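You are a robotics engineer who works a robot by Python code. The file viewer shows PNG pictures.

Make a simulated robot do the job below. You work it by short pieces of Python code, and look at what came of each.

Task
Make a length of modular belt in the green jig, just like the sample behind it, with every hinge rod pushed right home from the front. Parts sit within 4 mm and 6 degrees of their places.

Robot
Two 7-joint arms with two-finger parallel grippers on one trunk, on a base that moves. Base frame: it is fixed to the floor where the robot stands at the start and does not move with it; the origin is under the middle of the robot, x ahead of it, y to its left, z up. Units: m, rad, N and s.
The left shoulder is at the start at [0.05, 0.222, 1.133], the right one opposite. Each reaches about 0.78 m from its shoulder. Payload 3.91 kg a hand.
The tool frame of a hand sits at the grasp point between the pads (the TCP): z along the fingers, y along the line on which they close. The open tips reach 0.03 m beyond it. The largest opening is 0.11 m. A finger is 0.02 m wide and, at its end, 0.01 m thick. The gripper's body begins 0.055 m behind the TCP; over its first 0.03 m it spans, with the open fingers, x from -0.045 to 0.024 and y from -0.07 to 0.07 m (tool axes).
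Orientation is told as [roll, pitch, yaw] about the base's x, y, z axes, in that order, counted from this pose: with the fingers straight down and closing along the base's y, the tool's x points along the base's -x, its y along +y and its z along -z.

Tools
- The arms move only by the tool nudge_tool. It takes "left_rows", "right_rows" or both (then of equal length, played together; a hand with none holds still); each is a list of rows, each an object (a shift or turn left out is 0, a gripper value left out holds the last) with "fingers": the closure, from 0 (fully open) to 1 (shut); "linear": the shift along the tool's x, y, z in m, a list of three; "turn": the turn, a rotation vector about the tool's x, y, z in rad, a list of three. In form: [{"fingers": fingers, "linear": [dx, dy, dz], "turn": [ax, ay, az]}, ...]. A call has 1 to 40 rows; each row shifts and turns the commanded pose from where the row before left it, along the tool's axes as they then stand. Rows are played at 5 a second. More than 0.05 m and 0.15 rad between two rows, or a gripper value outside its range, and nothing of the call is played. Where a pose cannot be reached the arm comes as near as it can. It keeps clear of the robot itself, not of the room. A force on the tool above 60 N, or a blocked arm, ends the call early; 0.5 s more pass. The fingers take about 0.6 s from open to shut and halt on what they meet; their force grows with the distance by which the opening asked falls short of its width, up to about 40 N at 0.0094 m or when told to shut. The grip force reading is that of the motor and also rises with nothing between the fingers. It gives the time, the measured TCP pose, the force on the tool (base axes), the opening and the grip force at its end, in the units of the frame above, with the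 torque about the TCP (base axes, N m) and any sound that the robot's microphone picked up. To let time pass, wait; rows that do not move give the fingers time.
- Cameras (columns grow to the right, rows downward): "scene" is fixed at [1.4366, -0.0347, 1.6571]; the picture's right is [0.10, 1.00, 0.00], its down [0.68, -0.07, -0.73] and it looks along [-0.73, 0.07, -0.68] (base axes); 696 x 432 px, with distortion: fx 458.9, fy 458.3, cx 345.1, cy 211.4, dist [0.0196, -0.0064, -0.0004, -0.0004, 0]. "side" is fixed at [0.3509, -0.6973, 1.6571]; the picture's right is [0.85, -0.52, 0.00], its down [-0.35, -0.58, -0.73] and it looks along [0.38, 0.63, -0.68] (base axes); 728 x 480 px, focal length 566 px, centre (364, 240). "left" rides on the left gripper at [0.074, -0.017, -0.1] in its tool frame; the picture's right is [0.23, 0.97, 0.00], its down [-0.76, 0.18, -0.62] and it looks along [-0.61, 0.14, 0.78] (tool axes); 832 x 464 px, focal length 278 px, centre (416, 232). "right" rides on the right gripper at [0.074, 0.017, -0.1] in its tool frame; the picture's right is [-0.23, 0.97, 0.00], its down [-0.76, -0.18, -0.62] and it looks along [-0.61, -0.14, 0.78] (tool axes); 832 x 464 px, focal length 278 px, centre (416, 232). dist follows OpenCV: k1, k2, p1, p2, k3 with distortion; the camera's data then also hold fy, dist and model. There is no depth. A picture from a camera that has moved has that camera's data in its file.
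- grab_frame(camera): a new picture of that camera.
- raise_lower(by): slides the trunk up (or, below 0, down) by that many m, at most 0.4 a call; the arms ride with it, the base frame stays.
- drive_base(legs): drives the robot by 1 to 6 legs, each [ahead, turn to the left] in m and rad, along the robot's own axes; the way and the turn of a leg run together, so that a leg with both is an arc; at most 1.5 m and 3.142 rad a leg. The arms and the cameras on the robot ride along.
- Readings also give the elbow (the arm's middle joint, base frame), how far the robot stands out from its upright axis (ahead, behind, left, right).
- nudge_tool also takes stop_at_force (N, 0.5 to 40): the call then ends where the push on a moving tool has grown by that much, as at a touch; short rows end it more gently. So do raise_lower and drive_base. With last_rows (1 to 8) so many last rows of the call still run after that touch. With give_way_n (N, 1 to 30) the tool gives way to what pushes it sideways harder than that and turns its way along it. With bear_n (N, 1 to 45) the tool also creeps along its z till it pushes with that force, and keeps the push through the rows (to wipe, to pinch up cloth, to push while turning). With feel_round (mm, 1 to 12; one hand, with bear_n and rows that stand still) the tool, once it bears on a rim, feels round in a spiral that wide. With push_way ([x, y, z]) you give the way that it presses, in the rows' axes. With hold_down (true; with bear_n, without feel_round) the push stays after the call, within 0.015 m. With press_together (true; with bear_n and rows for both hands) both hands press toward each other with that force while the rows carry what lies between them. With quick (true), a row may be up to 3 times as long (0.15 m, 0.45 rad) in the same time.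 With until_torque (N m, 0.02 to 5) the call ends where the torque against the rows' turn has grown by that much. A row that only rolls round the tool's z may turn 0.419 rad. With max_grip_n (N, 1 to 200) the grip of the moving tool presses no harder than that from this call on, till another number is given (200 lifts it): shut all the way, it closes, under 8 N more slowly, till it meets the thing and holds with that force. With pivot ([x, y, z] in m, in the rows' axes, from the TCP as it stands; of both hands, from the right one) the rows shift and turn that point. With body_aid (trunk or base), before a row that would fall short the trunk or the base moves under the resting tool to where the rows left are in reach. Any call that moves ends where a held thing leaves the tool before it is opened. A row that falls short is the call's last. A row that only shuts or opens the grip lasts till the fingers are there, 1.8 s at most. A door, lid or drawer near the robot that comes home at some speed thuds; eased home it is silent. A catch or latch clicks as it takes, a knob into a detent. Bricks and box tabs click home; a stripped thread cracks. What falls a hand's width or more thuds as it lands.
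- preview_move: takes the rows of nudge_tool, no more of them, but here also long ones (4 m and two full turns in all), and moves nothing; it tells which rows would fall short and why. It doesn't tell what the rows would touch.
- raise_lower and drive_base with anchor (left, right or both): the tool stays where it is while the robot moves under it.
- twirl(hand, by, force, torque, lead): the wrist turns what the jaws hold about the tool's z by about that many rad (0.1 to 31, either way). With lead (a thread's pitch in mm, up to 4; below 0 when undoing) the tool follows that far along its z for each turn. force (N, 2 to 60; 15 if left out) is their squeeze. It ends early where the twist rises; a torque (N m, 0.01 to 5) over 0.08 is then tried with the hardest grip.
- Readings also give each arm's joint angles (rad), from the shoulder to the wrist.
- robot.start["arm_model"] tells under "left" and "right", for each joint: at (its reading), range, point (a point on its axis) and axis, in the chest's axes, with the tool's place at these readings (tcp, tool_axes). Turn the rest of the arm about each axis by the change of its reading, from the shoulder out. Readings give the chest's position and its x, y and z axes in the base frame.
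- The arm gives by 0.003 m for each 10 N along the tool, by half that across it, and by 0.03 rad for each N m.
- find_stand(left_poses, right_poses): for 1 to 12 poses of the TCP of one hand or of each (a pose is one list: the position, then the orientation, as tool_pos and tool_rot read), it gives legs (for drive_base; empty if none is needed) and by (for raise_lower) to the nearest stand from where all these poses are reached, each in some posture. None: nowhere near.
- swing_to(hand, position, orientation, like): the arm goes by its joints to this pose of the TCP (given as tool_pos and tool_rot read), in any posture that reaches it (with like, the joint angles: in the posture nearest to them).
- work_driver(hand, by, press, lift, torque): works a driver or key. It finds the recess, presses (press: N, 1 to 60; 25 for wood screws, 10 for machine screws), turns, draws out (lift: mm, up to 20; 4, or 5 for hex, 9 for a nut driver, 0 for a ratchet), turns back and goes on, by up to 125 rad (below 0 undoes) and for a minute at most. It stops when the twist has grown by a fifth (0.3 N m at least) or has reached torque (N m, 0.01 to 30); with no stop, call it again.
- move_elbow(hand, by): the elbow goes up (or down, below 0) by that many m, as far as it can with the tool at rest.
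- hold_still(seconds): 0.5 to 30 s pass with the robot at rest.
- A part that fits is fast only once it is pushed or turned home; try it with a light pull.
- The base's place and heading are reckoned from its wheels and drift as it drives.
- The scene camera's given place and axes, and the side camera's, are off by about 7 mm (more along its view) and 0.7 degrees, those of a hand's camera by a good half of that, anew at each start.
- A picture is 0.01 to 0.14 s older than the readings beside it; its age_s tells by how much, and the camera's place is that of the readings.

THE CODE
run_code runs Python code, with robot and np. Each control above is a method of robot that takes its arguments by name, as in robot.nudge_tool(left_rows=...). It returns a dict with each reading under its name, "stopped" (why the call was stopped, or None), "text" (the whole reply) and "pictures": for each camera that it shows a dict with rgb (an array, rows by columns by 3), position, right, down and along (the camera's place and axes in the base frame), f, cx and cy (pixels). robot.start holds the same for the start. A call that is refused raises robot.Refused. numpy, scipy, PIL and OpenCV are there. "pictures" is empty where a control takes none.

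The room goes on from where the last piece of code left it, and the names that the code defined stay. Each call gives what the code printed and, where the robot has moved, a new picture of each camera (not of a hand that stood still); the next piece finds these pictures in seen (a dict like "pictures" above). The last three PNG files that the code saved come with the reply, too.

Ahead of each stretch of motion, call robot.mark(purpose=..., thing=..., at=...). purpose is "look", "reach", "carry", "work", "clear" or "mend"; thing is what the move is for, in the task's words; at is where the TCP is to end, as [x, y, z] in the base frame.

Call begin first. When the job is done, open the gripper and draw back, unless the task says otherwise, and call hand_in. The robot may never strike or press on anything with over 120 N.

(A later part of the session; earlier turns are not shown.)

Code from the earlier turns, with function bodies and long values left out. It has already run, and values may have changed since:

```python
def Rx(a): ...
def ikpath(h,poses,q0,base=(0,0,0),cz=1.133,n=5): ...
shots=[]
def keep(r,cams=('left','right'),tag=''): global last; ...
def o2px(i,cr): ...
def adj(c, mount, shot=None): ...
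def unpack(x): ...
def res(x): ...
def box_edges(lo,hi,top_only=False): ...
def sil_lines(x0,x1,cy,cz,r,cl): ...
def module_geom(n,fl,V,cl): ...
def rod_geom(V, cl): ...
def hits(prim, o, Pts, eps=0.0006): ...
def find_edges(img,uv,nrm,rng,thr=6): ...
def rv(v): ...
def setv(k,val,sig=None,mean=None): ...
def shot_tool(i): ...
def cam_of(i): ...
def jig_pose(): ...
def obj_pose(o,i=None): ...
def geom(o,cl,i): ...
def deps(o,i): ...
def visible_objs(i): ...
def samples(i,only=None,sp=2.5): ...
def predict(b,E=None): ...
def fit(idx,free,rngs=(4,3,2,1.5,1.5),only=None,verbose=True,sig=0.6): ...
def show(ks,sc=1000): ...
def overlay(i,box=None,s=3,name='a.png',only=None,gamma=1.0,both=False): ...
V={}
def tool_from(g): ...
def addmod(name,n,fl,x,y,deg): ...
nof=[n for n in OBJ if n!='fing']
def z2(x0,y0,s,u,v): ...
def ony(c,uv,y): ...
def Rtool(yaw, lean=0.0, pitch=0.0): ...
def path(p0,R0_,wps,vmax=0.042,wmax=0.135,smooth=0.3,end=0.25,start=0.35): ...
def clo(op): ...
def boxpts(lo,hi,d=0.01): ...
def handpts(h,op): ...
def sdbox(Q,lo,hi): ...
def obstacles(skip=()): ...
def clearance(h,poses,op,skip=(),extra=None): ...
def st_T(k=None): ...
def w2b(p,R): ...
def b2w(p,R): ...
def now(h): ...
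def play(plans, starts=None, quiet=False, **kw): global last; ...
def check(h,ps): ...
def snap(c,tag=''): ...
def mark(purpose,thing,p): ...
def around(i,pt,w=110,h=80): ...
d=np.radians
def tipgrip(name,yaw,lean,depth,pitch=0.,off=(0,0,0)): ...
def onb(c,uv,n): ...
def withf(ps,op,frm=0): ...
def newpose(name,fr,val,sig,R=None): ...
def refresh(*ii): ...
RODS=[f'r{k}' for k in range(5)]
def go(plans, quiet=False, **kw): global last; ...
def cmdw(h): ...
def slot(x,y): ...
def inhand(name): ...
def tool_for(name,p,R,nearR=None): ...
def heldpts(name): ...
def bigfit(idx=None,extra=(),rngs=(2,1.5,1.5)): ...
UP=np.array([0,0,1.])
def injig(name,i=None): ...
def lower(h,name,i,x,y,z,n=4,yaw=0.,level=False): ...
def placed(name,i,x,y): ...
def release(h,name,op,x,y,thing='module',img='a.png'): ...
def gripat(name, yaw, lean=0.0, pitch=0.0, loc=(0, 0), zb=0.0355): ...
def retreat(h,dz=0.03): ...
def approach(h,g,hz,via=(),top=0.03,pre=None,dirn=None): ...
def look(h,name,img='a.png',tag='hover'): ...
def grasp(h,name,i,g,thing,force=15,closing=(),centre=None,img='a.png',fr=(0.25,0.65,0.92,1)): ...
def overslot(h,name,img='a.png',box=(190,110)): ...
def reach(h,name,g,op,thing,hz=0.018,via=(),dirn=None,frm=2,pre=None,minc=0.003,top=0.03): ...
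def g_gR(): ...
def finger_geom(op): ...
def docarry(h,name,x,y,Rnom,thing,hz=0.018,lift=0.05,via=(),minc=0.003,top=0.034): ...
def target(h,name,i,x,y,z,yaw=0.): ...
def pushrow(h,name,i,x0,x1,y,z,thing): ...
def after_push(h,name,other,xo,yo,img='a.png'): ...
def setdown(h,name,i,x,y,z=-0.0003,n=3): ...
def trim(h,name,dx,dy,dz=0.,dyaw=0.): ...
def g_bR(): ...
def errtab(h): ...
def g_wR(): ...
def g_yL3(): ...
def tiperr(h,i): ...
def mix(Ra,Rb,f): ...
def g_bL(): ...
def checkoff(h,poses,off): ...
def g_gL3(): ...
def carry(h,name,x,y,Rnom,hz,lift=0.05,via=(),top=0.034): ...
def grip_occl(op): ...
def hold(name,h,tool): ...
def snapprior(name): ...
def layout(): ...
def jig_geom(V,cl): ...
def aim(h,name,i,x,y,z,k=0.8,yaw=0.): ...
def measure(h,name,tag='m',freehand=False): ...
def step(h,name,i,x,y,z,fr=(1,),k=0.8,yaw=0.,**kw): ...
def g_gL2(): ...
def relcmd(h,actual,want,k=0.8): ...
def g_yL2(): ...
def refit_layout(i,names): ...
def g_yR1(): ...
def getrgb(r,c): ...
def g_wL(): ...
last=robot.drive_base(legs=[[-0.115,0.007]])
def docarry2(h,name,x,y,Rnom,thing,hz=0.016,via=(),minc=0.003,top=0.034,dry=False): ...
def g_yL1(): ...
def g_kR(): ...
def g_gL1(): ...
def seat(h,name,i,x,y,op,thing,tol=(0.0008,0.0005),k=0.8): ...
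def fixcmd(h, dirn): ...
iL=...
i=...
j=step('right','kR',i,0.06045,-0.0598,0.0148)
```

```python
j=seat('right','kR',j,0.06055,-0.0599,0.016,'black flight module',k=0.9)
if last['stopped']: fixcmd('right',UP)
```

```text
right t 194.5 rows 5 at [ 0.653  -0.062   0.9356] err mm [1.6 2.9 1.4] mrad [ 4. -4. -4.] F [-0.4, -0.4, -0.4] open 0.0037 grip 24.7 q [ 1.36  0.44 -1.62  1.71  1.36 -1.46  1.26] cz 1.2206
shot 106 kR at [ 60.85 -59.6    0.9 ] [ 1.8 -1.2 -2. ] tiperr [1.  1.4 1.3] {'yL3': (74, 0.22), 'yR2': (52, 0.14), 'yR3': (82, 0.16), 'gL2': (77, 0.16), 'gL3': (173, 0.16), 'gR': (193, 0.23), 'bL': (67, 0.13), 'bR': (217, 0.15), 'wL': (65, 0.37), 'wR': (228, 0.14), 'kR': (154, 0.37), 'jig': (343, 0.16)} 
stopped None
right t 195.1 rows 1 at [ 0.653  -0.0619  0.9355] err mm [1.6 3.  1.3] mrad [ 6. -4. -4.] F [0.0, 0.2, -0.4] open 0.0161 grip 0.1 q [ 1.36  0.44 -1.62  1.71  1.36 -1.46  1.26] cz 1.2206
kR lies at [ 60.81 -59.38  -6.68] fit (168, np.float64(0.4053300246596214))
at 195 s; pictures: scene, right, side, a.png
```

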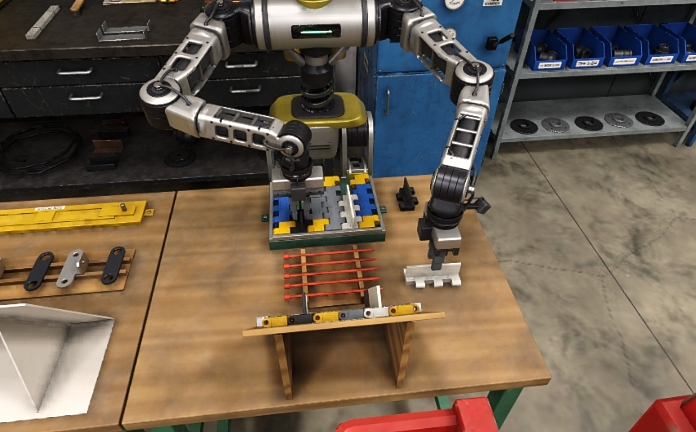

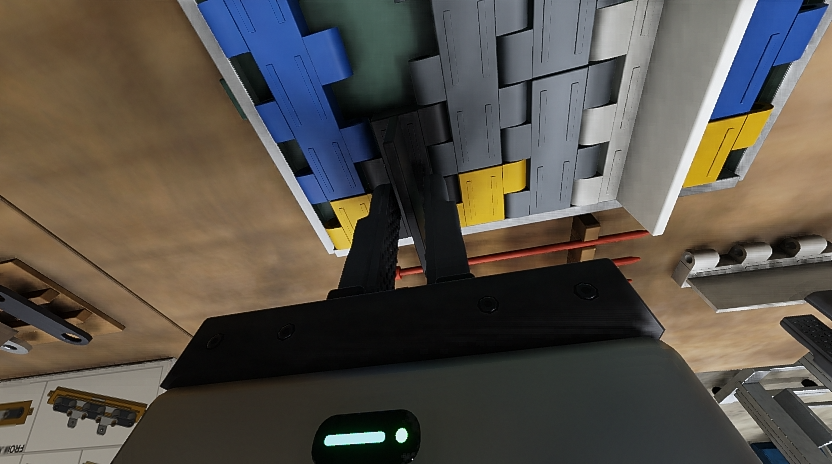

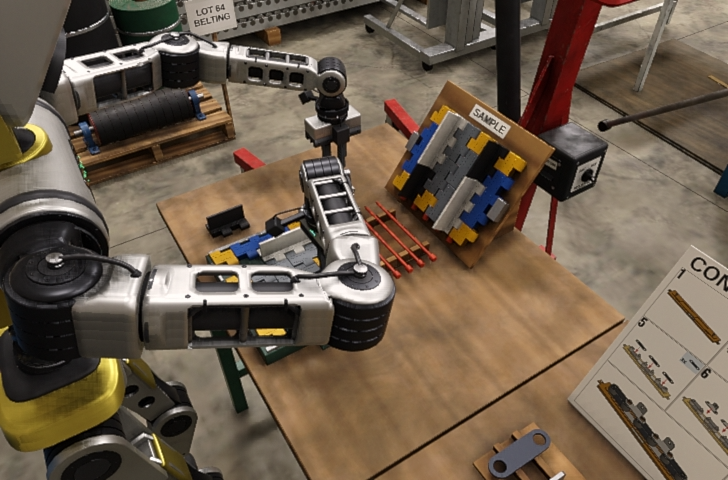

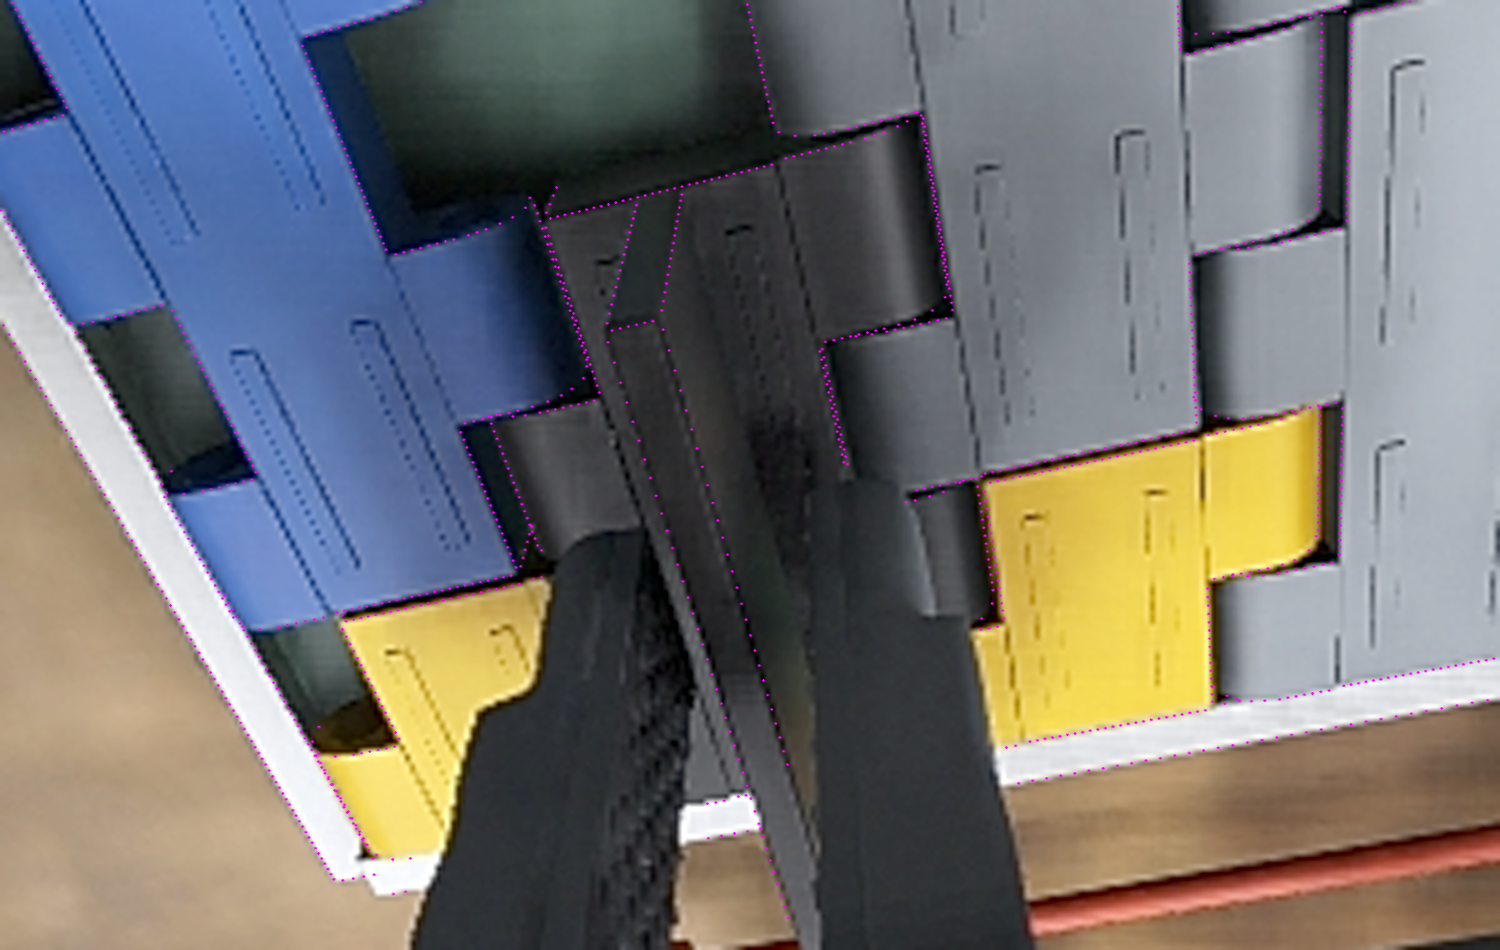

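```python
print(np.round(Rtool(d(-90),0.3,0),2)); print(np.round(Rtool(d(-90),0,0.3),2))
jp,jR=jig_pose(); zh=0.0067
def hinge(y,x=-0.1): return jp+jR@np.array([x,y,zh])
Rins=Rtool(V['jig'][3]-np.pi)
def short(t): return 'ok' if t.startswith('every') else t[:150]
for off in (0,-0.03,-0.05,-0.08):
    print('off',off)
    for y in (0.08,0,-0.08):
        res=[]
        for x in (-0.17,-0.19,-0.21,-0.24,-0.27):
            p=hinge(y,x)+UP*0.022
            t=checkoff('left',[(np.array([0.66,0.12,1.0]),Rtool(d(-120))),(hinge(y,-0.12)+UP*0.08,Rins),(p+UP*0.03,Rins),(p,Rins)],[off,0,0])
            res.append('ok' if t.startswith('every') else t.split('(')[1][:60])
        print('  ',y,res)
```

```text
[[-0.    1.    0.  ]
 [ 0.96  0.   -0.3 ]
 [-0.3   0.   -0.96]]
[[-0.    0.96  0.3 ]
 [ 1.    0.    0.  ]
 [-0.    0.3  -0.96]]
off 0
   0.08 ['ok', 'row 3: joint 4 at its end ', 'row 3: joint 4 at its end ', 'row 3: joint 4 at its end ', 'row 3: joint 4 at its end ']
   0 ['ok', 'ok', 'ok', "row 3: the arm would meet the robot's body; short by 0.028 m", "row 3: the arm would meet the robot's body; short by 0.059 m"]
   -0.08 ['ok', 'ok', 'ok', "row 3: the arm would meet the robot's body; short by 0.027 m", "row 3: the arm would meet the robot's body; short by 0.058 m"]
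off -0.03
   0.08 ['ok', 'ok', 'row 3: joint 4 at its end ', 'row 3: joint 4 at its end ', 'row 3: joint 4 at its end ']
   0 ['ok', 'ok', 'ok', 'ok', "row 3: the arm would meet the robot's body; short by 0.028 m"]
   -0.08 ['ok', 'ok', 'ok', 'ok', "row 3: the arm would meet the robot's body; short by 0.026 m"]
off -0.05
   0.08 ['ok', 'ok', 'ok', 'row 3: joint 4 at its end ', 'row 3: joint 4 at its end ']
   0 ['ok', 'ok', 'ok', 'ok', "row 3: the arm would meet the robot's body; short by 0.007 m"]
   -0.08 ['row 2: the arm would meet the other arm; short by 0.155 m an', 'row 2: the arm would meet the other arm; short by 0.155 m an', 'row 2: the arm would meet the other arm; short by 0.155 m an', 'row 2: the arm would meet the other arm; short by 0.155 m an', 'row 2: the arm would meet the other arm; short by 0.155 m an']
off -0.08
   0.08 ['ok', 'ok', 'ok', 'ok', 'row 3: joint 4 at its end ']
   0 ['ok', 'ok', 'ok', 'ok', 'ok']
   -0.08 ['row 2: the arm would meet the other arm; short by 0.158 m an', 'row 2: the arm would meet the other arm; short by 0.158 m an', 'row 2: the arm would meet the other arm; short by 0.158 m an', 'row 2: the arm would meet the other arm; short by 0.158 m an', 'row 2: the arm would meet the other arm; short by 0.158 m an']
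at 195 s; pictures: scene, side
```

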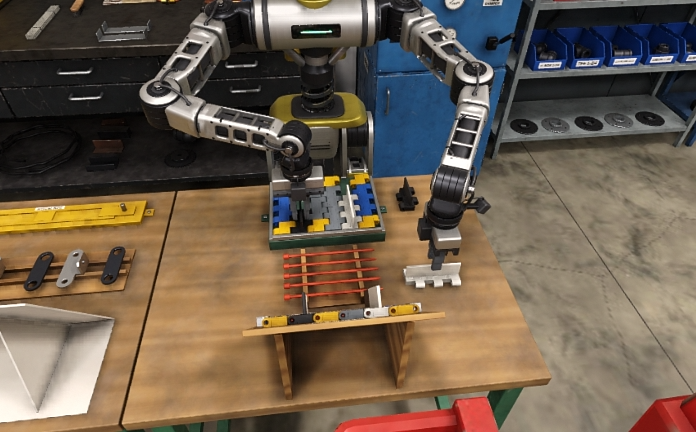

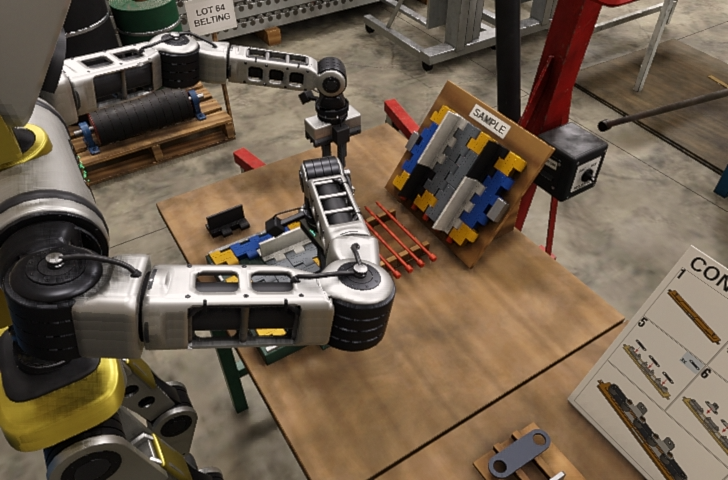

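```python
def Rrod(yaw,lean=0.,tilt=0.):
    # tool x along the rod (toward its tip, heading yaw); lean = roll about the rod, tilt = about the closing axis
    x=np.array([np.cos(yaw),np.sin(yaw),0.]); z=-UP; y=np.cross(z,x); R=np.c_[x,y,z]
    return rv(x*lean)@R@rv([0,tilt,0])
print(np.round(Rrod(d(90),-0.5),2), np.round(Rrod(0,0,-0.3),2))
for off in (-0.03,-0.04,-0.05):
  print(off)
  for k,x in enumerate((0.746,0.775,0.803,0.830,0.859)):
    res=[]
    for lean in (0,10,20,30,40):
        R=Rrod(d(91),d(-lean)); p=np.array([x,0.015,0.8732])-R[:,2]*0.022
        t=checkoff('left',[(np.array([0.70,0.22,1.0]),Rtool(d(-90))),(p-R[:,2]*0.07,R),(p,R)],[off,0,0])
        res.append('ok' if t.startswith('every') else ('other' if 'other arm' in t else t.split('(')[1][:24]))
    print('  ',k,res)
```

```text
[[ 0.    0.88  0.48]
 [ 1.   -0.   -0.  ]
 [ 0.    0.48 -0.88]] [[ 0.96  0.   -0.3 ]
 [ 0.   -1.    0.  ]
 [-0.3   0.   -0.96]]
-0.03
   0 ['ok', 'ok', 'ok', 'other', 'other']
   1 ['ok', 'ok', 'ok', 'other', 'other']
   2 ['row 2: the arm is stretc', 'ok', 'ok', 'ok', 'other']
   3 ['row 2: the arm is stretc', 'row 3: the arm is stretc', 'ok', 'ok', 'ok']
   4 ['row 2: the arm is stretc', 'row 2: the arm is stretc', 'row 3: the arm is stretc', 'ok', 'ok']
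-0.04
   0 ['ok', 'ok', 'ok', 'other', 'other']
   1 ['ok', 'ok', 'ok', 'ok', 'other']
   2 ['row 2: the arm is stretc', 'ok', 'ok', 'ok', 'other']
   3 ['row 2: the arm is stretc', 'row 3: joint 4 at its en', 'ok', 'ok', 'ok']
   4 ['row 2: the arm is stretc', 'row 2: the arm is stretc', 'row 3: the arm is stretc', 'ok', 'ok']
-0.05
   0 ['ok', 'ok', 'ok', 'other', 'other']
   1 ['row 3: joint 4 at its en', 'ok', 'ok', 'ok', 'other']
   2 ['row 2: the arm is stretc', 'row 3: the arm is stretc', 'ok', 'ok', 'other']
   3 ['row 2: the arm is stretc', 'row 3: the arm is stretc', 'ok', 'ok', 'ok']
   4 ['row 2: the arm is stretc', 'row 2: the arm is stretc', 'row 3: the arm is stretc', 'ok', 'ok']
at 195 s; pictures: scene, side
```

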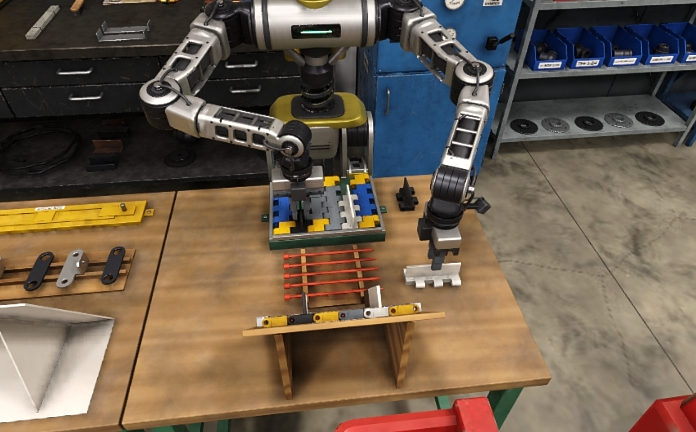

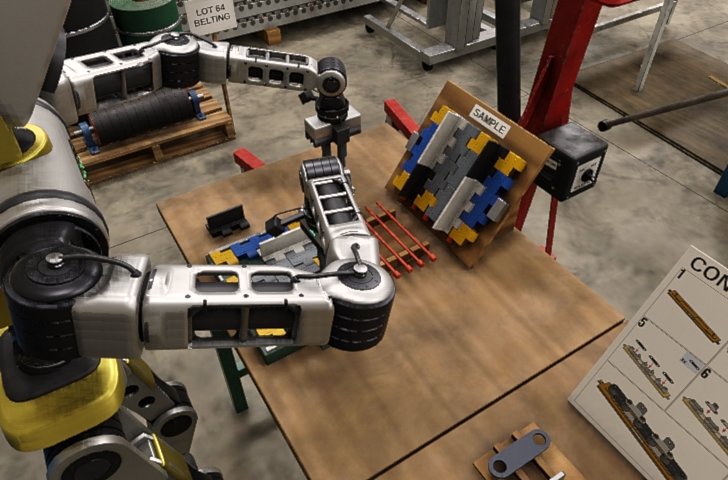

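```python
camR=dict(p=np.array([0.074,0.017,-0.1]),r=np.array([-0.23,0.97,0]),dn=np.array([-0.76,-0.18,-0.62]),a=np.array([-0.61,-0.14,0.78]))
def seeR(p,R,pts):
    q=(np.array(pts)-p)@R-camR['p']; z=q@camR['a']
    return np.c_[416+278*(q@camR['r'])/z,232+278*(q@camR['dn'])/z,np.linalg.norm(q,axis=1)*1000].round().astype(int).tolist()
pts=[hinge(-0.08),hinge(0),hinge(0.08),hinge(-0.08,-0.2),hinge(0.08,-0.2),hinge(-0.08,0.1)]
for nm,p,R in [('A',[0.47,-0.25,0.93],Rtool(d(70),0,d(45))),('A2',[0.47,-0.25,0.93],Rtool(d(70),0,d(-45))),('B',[0.48,-0.25,0.93],Rtool(d(50),0,d(45))),('B2',[0.48,-0.25,0.93],Rtool(d(50),0,d(-45)))]:
    p=np.array(p); print(nm,np.round(R[:,2],2),'cam',np.round(p+R@camR['p'],3),seeR(p,R,pts))
```

```text
A [ 0.71  0.   -0.71] cam [ 0.37  -0.314  0.972] [[534, 310, 272], [561, 350, 341], [581, 380, 414], [691, 369, 242], [701, 443, 395], [407, 262, 405]]
A2 [-0.71  0.   -0.71] cam [ 0.512 -0.314  1.03 ] [[475, 365, 270], [510, 395, 340], [536, 417, 414], [528, 272, 293], [571, 343, 429], [315, 643, 326]]
B [ 0.71  0.   -0.71] cam [ 0.366 -0.296  0.958] [[610, 278, 254], [663, 316, 323], [704, 346, 396], [861, 311, 221], [920, 404, 375], [461, 258, 396]]
B2 [-0.71  0.   -0.71] cam [ 0.508 -0.296  1.044] [[549, 336, 262], [603, 363, 330], [646, 384, 402], [584, 227, 285], [668, 294, 417], [455, 623, 323]]
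at 195 s; pictures: none, as the robot has not moved
```

```python
for psi,th,p in [(70,45,[0.47,-0.25,0.93]),(60,45,[0.47,-0.25,0.93]),(50,40,[0.48,-0.25,0.93]),(45,30,[0.49,-0.25,0.93]),(60,55,[0.47,-0.24,0.93]),(40,45,[0.48,-0.25,0.93])]:
    R=Rtool(d(psi))@rv([0,-d(th),0]); p=np.array(p)
    print(psi,th,np.round(R[:,2],2),'cam',np.round(p+R@camR['p'],3),seeR(p,R,pts))
    pc,Rc_=cmdw('right')
    print('    ',short(check('right',path(pc,Rc_,[(pc+UP*0.04,Rc_),(np.array([0.57,-0.2,1.0]),mix(Rc_,R,0.4)),(p+np.array([0.035,0,0]),R)]))))
```

```text
70 45 [ 0.24  0.66 -0.71] cam [ 0.412 -0.36   0.948] [[468, 196, 291], [489, 205, 367], [504, 211, 444], [579, 165, 279], [578, 193, 436], [331, 235, 399]]
     ok
60 45 [ 0.35  0.61 -0.71] cam [ 0.394 -0.348  0.948] [[496, 189, 286], [524, 196, 360], [543, 201, 437], [620, 149, 267], [630, 178, 424], [366, 231, 404]]
     ok
50 40 [ 0.41  0.49 -0.77] cam [ 0.389 -0.332  0.959] [[538, 189, 276], [575, 198, 348], [600, 204, 424], [688, 131, 254], [711, 171, 410], [407, 241, 399]]
     ok
45 30 [ 0.35  0.35 -0.87] cam [ 0.397 -0.319  0.98 ] [[570, 204, 268], [613, 218, 339], [645, 227, 413], [737, 125, 249], [777, 183, 401], [433, 269, 389]]
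     ok
60 55 [ 0.41  0.71 -0.57] cam [ 0.393 -0.339  0.927] [[488, 160, 274], [517, 163, 349], [536, 165, 425], [621, 120, 254], [627, 142, 413], [354, 200, 396]]
     ok
40 45 [ 0.54  0.45 -0.71] cam [ 0.375 -0.316  0.948] [[570, 163, 265], [618, 167, 336], [653, 170, 411], [758, 85, 237], [804, 123, 393], [436, 220, 399]]
     right hand would fall short: row 8, 9, 10, 11, 12 (row 8: joint 4 at its end (1 is at the shoulder); short by 0.021 m and 0.122 rad; another posture o
at 195 s; pictures: scene, side
```

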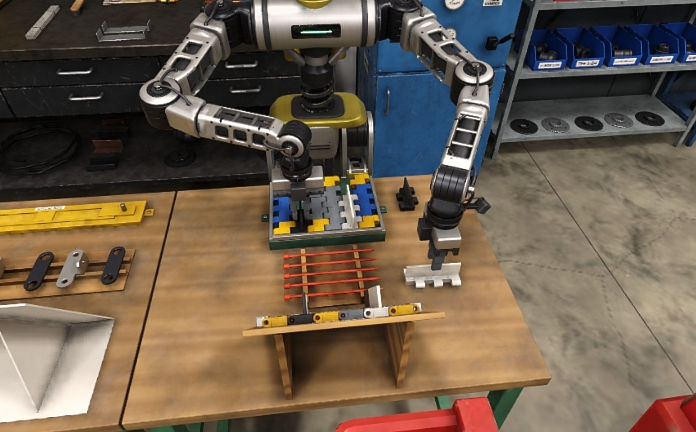

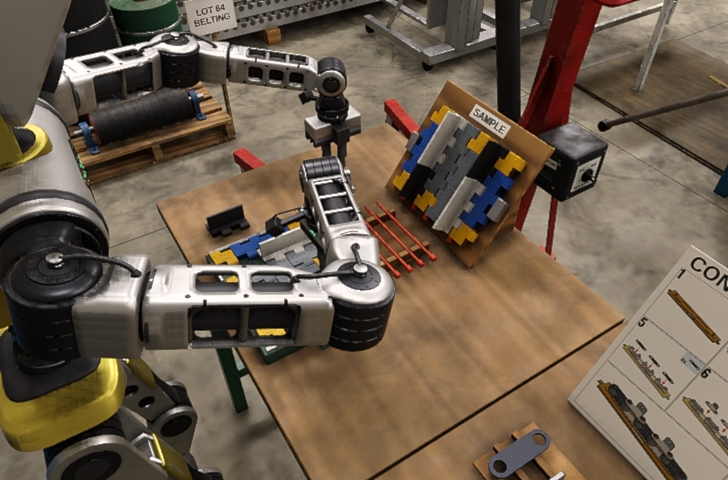

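```python
R=Rtool(d(50))@rv([0,-d(40),0]); p=np.array([0.515,-0.245,0.93]); pc,Rc_=cmdw('right')
ps=path(pc,Rc_,[(pc+UP*0.012,Rc_),(pc+UP*0.042,Rc_),(np.array([0.575,-0.19,0.985]),mix(Rc_,R,0.55)),(p,R)],smooth=0.22,end=0.35,start=0.25)
c_=clearance('right',ps[2:],0.016); t=check('right',ps); print(len(ps),c_,t)
assert t.startswith('every') and min(x[1] for x in c_)>0.003
mark('clear','black flight module',p); go({'right':ps})
k=snap('right','rest'); shots[k]['skip']=list(RODS); fit([k],[f's{k}'],rngs=(4,3,2,1.5),only=nof); overlay(k,None,2,'b.png',gamma=0.8)
iL=look('left','wL',img=None)
jL=grasp('left','wL',iL,g_wL(),'white flight module',force=25,centre=(0,0),img='a.png')
```

```text
12 [('fingers', 0.0206, 'kR', 0), ('body', 0.0739, 'bench', 9)] every row is in reach
right t 198.0 rows 12 at [ 0.5169 -0.2429  0.9308] err mm [1.9 2.1 0.8] mrad [ 3.  1. -2.] F [0.3, 0.2, 0.6] open 0.0161 grip 0.0 q [ 1.06  1.67 -1.79  2.43  0.98 -0.38  0.05] cz 1.2204
Traceback (most recent call last):
  File "code109", line 6, in <module>
    k=snap('right','rest'); shots[k]['skip']=list(RODS); fit([k],[f's{k}'],rngs=(4,3,2,1.5),only=nof); overlay(k,None,2,'b.png',gamma=0.8)
  File "code12", line 9, in tool_from
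    h=g['name']; p1,R1=meas(h,g['r']); cp,cR=HC[h]; R2=camR(g).T@cR.T
                                                       ~~~~^^^
TypeError: 'dict' object is not callable
at 198 s; pictures: scene, right, side
```

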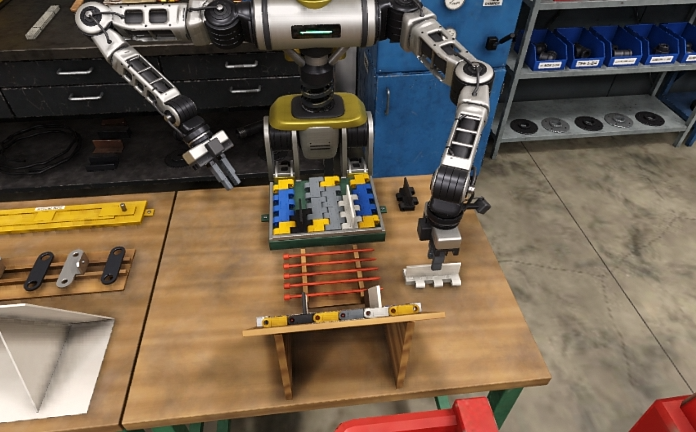

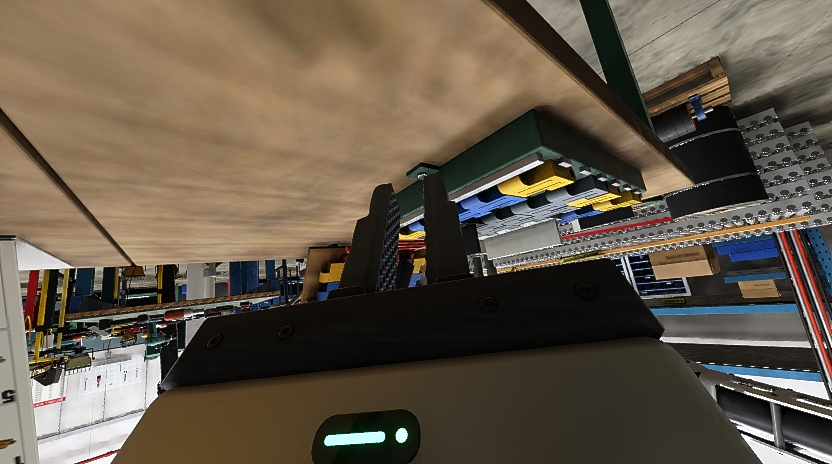

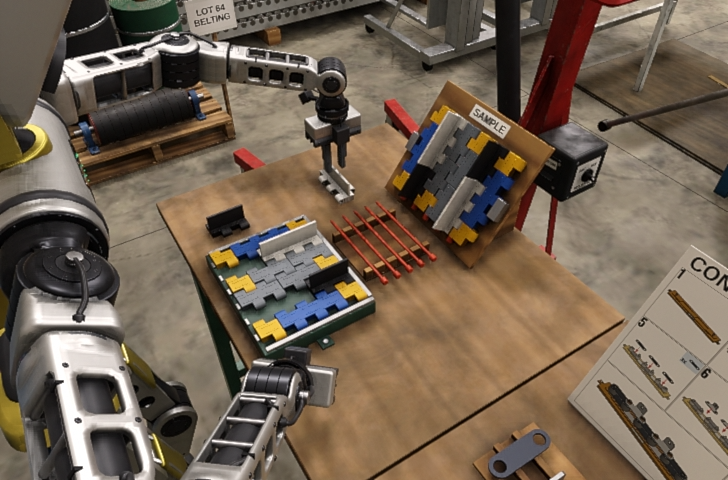

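```python
CAMR_T=camR
def seeR(p,R,pts_):
    q=(np.array(pts_)-p)@R-CAMR_T['p']; z=q@CAMR_T['a']
    return np.c_[416+278*(q@CAMR_T['r'])/z,232+278*(q@CAMR_T['dn'])/z].round().astype(int).tolist()
def camR(g): return np.array([g['right'],g['down'],g['along']],float)
print(len(shots), 'tool' in shots[-1], shots[-1]['tag'])
for i_ in (100,104):
    t_=tool_from(shots[i_]); print(np.abs(t_[0]-shots[i_]['tool'][0]).max(),np.abs(t_[1]-shots[i_]['tool'][1]).max())
import types,dis
def gl(code):
    s={ins.argval for ins in dis.get_instructions(code) if ins.opname=='LOAD_GLOBAL'}
    for c in code.co_consts:
        if isinstance(c,types.CodeType): s|=gl(c)
    return s
used={}
for n,f in list(globals().items()):
    if isinstance(f,types.FunctionType) and f.__globals__ is globals():
        for x in gl(f.__code__): used.setdefault(x,[]).append(n)
mine='pts short hinge jp jR zh Rins seeR k res a b A B r g p R t nm off o x y lean psi th ps pc Rc_ c_ Rj p1 Rn l e i j iL iR jL jR tL tR pl Rl pr Rr psL psR c0 c1 Rc0 Rc1 pn h i_ i1 i2 X0 getrgb seat fixcmd docarry2 Rrod fn n f gl used mine t_'.split()
print({m:used[m] for m in mine if m in used})
```

```text
109 False rest
0.0 0.0
0.0 0.0
{'jp': ['hinge'], 'jR': ['hinge'], 'zh': ['hinge'], 'gl': ['gl']}
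at 198 s; pictures: none, as the robot has not moved
```

```python
shots.pop()
k=snap('right','rest'); shots[k]['skip']=list(RODS); fit([k],[f's{k}'],rngs=(4,3,2,1.5),only=nof); print(V[f's{k}']); overlay(k,(380,80,680,280),5,'c.png',gamma=0.7)
iL=look('left','wL',img=None)
jL=grasp('left','wL',iL,g_wL(),'white flight module',force=25,centre=(0,0),img='b.png')
assert 0.003<last['left_opening']<0.005
i=docarry('left','wL',-0.0398,-0.0601,Rtool(0),'white flight module',hz=0.017,lift=0.07,via=[(np.array([0.74,0.16,1.008]),Rtool(d(-65))),(np.array([0.575,-0.03,1.008]),Rtool(d(-8)))],top=0.04)
```

```text
n 707 median |r| 0.29 px
[ 0.0001  0.0002  0.0002 -0.0008 -0.0008 -0.0008]
shot 109 corr [ 0.5  1.   0.7 -0.5 -0.1 -0. ] wL moved [ 0.06 -0.06 -0.15] fit (269, np.float64(0.16619288921360595))
go 28.9 side [ 1.4 -0.1  0. ]
left t 200.3 rows 5 at [0.8216 0.2178 0.9041] err mm [-0.8 -0.1 -2. ] mrad [1. 3. 1.] F [-0.1, -0.4, -0.2] open 0.0043 grip 24.0 q [ 1.38  0.39 -1.65  0.8   1.55 -1.33 -1.15] cz 1.2204
actual-want [ 0.8 -0.4 -0.1] [-3.  1. -1.]
in hand [ 0.7  0.2 55.7 -3.3  0.5  1.5] was [ 1.1  0.  55.9] {(110, 'wL'): (253, np.float64(0.2568390229716237))}
19 [('fingers', 0.0306, 'gL1', 17), ('body', 0.0802, 'kR', 17), ('held', 0.001, 'kR', 14)] every row is in reach
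Traceback (most recent call last):
  File "code111", line 6, in <module>
    i=docarry('left','wL',-0.0398,-0.0601,Rtool(0),'white flight module',hz=0.017,lift=0.07,via=[(np.array([0.74,0.16,1.008]),Rtool(d(-65))),(np.array([0.575,-0.03,1.008]),Rtool(d(-8)))],top=0.04)
  File "code36", line 19, in docarry
    assert min(x_[1] for x_ in c_)>minc and t.startswith('every')
           ^^^^^^^^^^^^^^^^^^^^^^^^^^^^^^^^^^^^^^^^^^^^^^^^^^^^^^
AssertionError
at 200 s; pictures: scene, left, side, c.png, b.png
```

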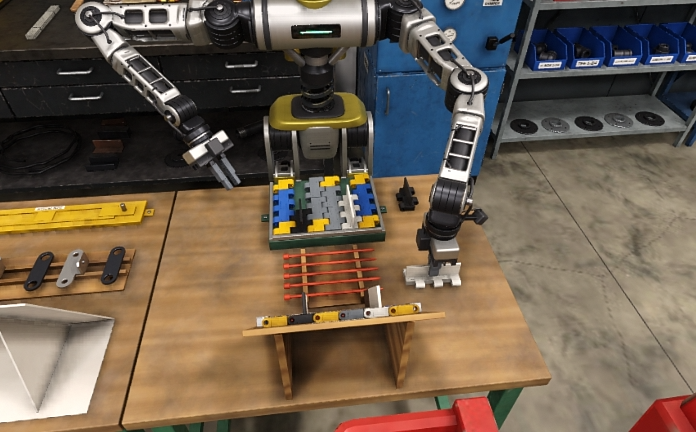

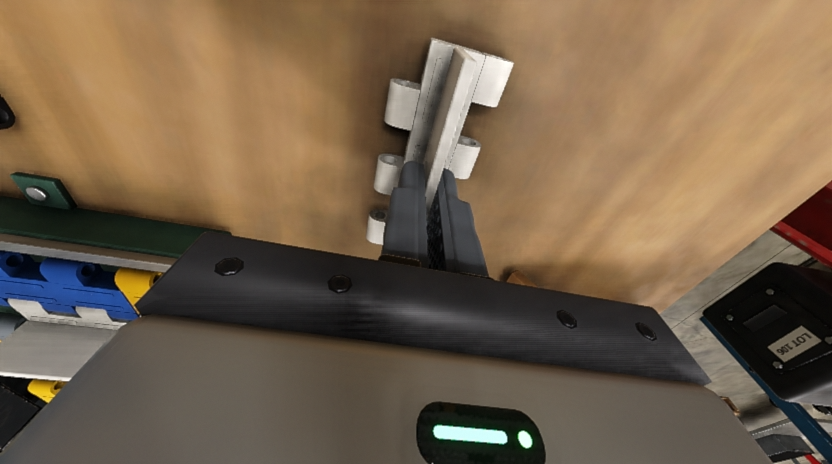

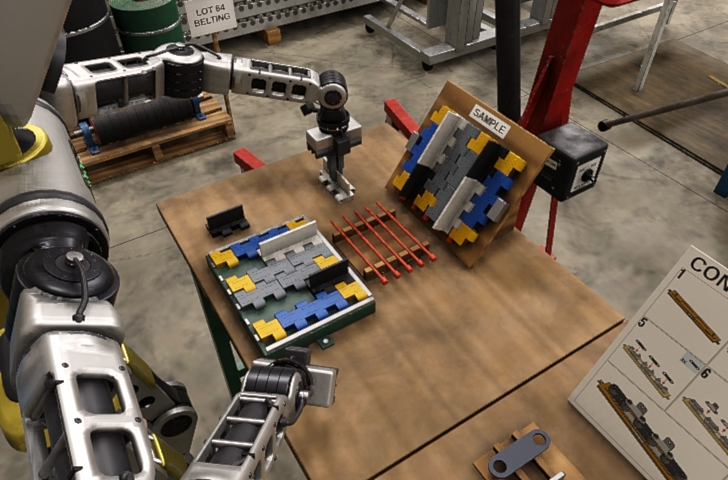

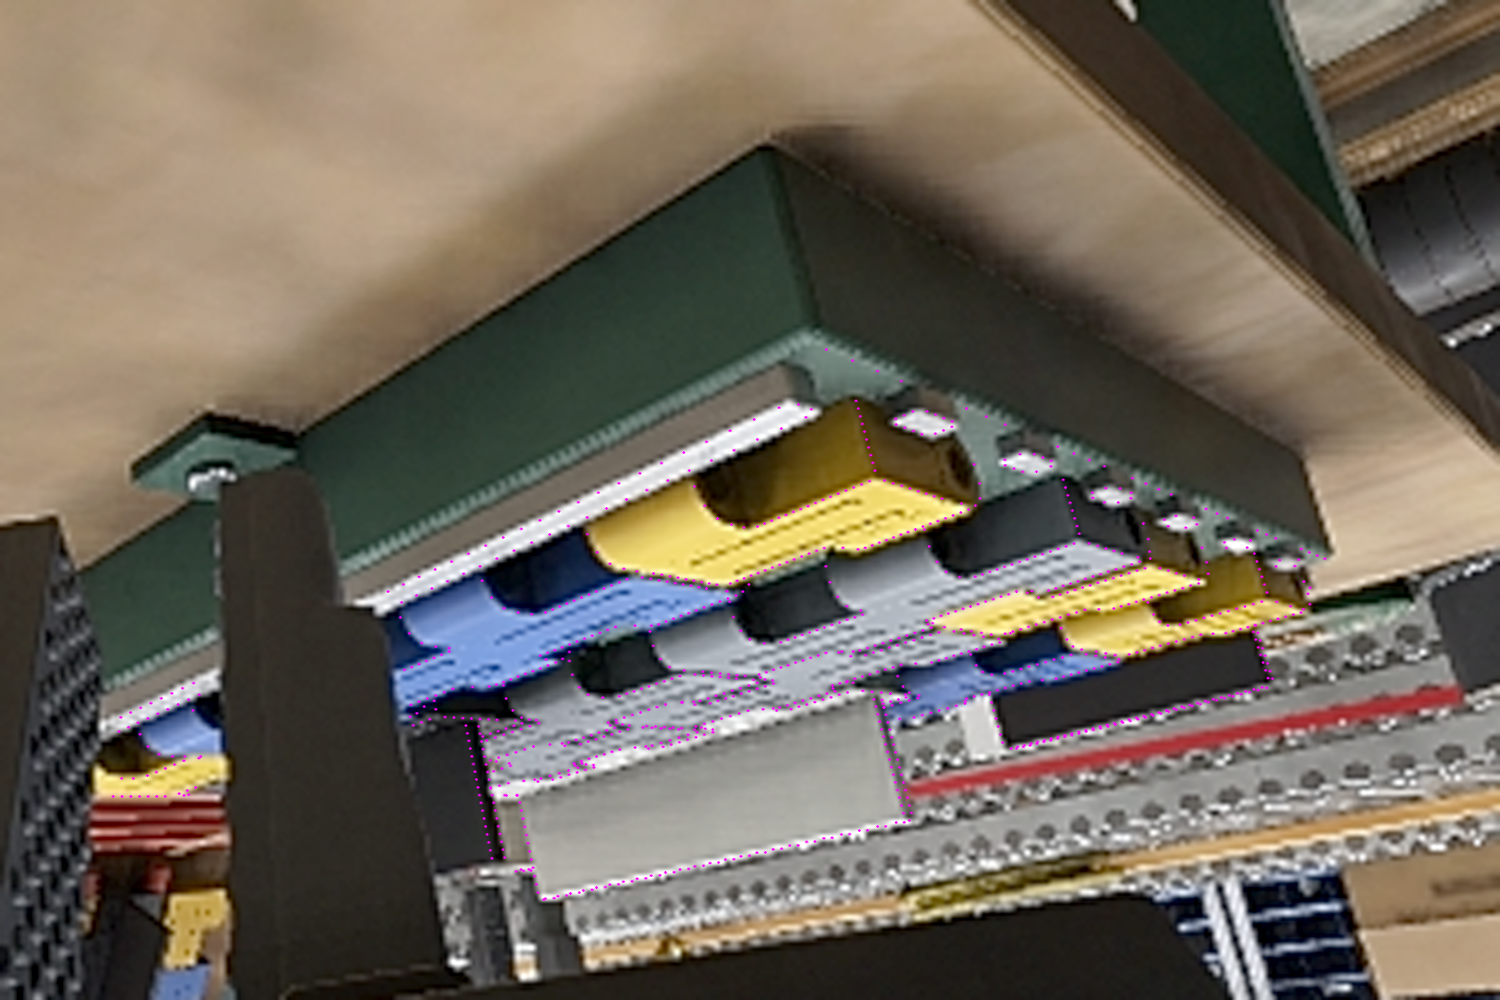

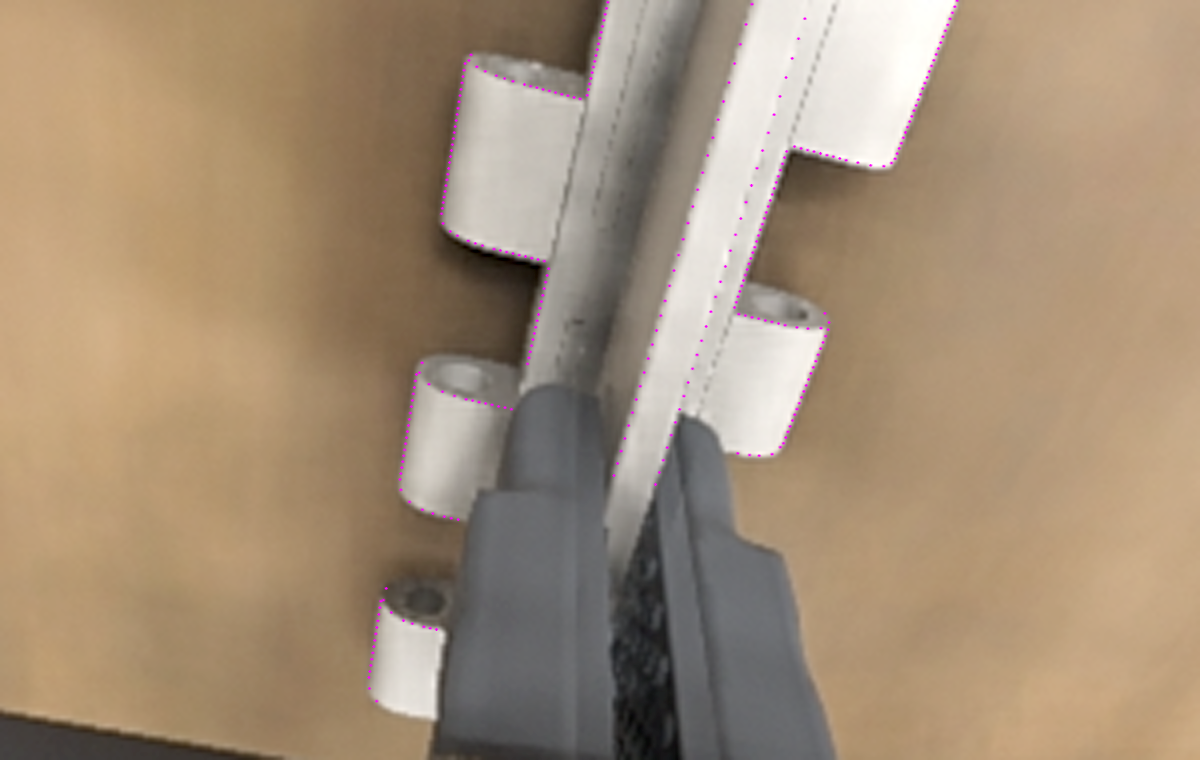

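```python
i=docarry('left','wL',-0.0435,-0.0601,Rtool(0),'white flight module',hz=0.017,lift=0.07,via=[(np.array([0.74,0.16,1.008]),Rtool(d(-65))),(np.array([0.565,-0.03,1.008]),Rtool(d(-8)))],top=0.04)
```

```text
19 [('fingers', 0.0306, 'gL1', 17), ('body', 0.0809, 'kR', 17), ('held', 0.0047, 'kR', 14)] every row is in reach
left t 204.4 rows 19 at [ 0.5501 -0.0653  0.951 ] err mm [ 0.1  1.  -1.7] mrad [-2.  0.  0.] F [-0.2, 0.8, -0.5] open 0.0043 grip 24.3 q [ 1.45  0.06 -1.72  1.78  1.42 -1.44  1.75] cz 1.2189
shot 111 corr [ 0.6 -0.9 -0.5 -0.6  0.2  0.1] slip [-0.2 -0.2  0.1  2.5 -1.7 -2.5] 
  in jig [-43.24 -59.58  16.29] [ 3.5 -1.7 -4.5] {'yL1': (103, 0.16), 'yL2': (116, 0.23), 'yR1': (131, 0.2), 'gL1': (104, 0.21), 'gL2': (118, 0.14), 'gL3': (23, 0.21), 'gR': (23, 0.29), 'bL': (138, 0.18), 'bR': (142, 0.3), 'wL': (254, 0.2), 'wR': (98, 0.21), 'kL': (160, 0.18), 'jig': (326, 0.41)}
at 204 s; pictures: scene, left, side, a.png
```

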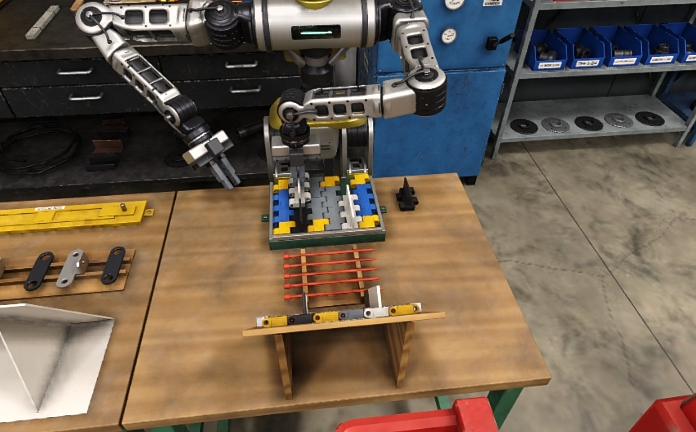

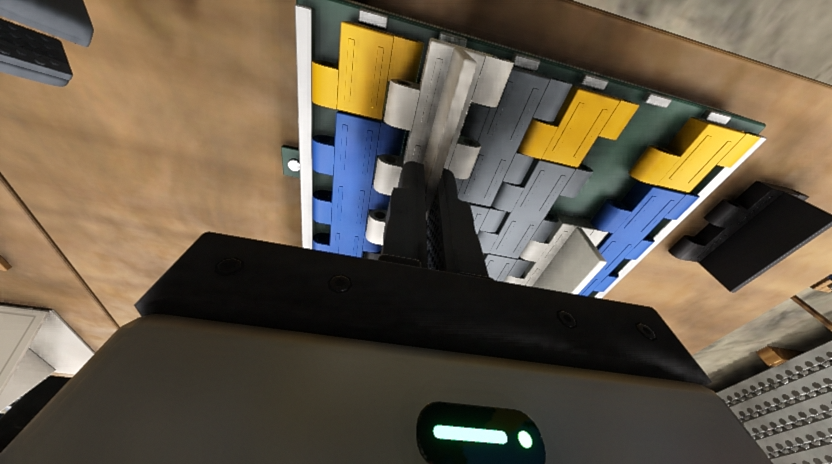

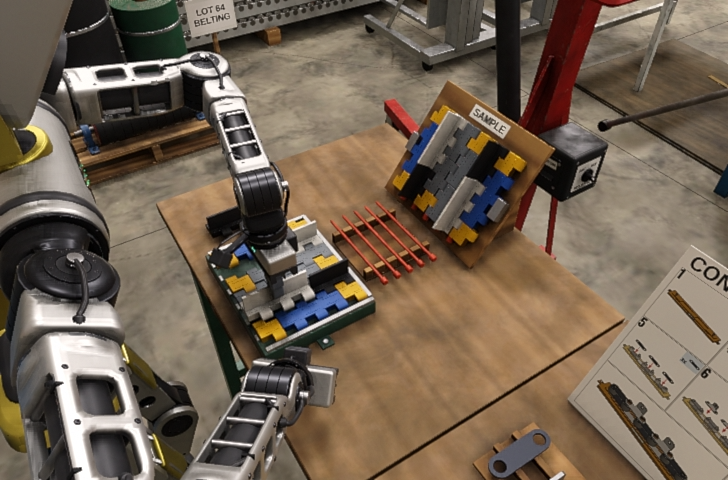

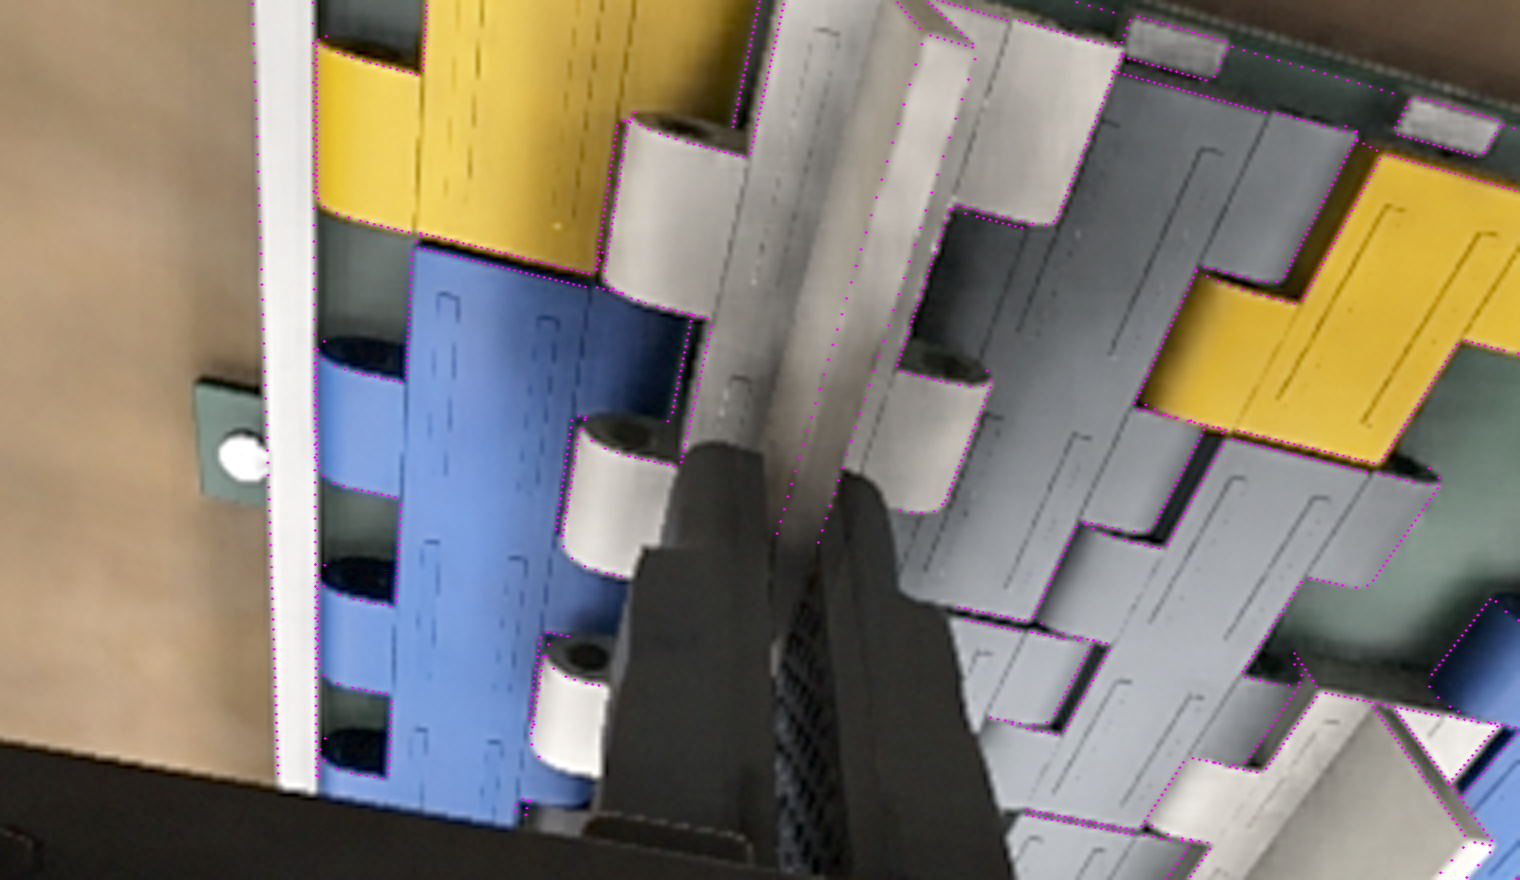

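```python
refit_layout(i,['yR1','gL1','bR','yL1','gL2','yL2','bL'])
j=step('left','wL',i,-0.03965,-0.0601,0.0150,k=0.9)
```

```text
yL1 [-79.22  20.58  -0.21]; yL2 [-80.09 100.25   4.72]; yL3 [ 80.71 100.26   2.06]; yR1 [ -79.58 -100.6    -3.51]; yR2 [ 80.79 -99.69   2.29]; yR3 [ 80.39 -19.83  -3.28]; gL1 [-59.88 -20.19   4.74]; gL2 [-19.23  19.99  -7.32]; gL3 [60.56 20.14 -0.76]; gR [ 20.55 -20.04  -3.84]; bL [ 0.65 99.89  3.36]; bR [   0.9  -100.66   -0.57]; wR [40.28 60.43  4.52]; kR [ 60.81 -59.38  -6.68]; 
left t 204.9 rows 1 at [ 0.5532 -0.0654  0.9491] err mm [-0.2  1.4 -2.3] mrad [4. 4. 3.] F [-0.9, 0.3, -1.4] open 0.0043 grip 24.4 q [ 1.45  0.06 -1.72  1.76  1.42 -1.45  1.75] cz 1.2189
shot 112 wL at [-38.87 -59.98  14.99] [-5.3 -2.2  4.9] tiperr [-0.2  1.1 -1.8] {'yL1': (104, 0.14), 'yL2': (117, 0.23), 'yR1': (145, 0.27), 'gL1': (113, 0.16), 'gL2': (117, 0.13), 'gL3': (28, 0.25), 'gR': (26, 0.14), 'bL': (132, 0.18), 'bR': (150, 0.27), 'wL': (251, 0.16), 'wR': (100, 0.28), 'kL': (151, 0.17), 'jig': (327, 0.29)}
at 205 s; pictures: scene, left, side
```

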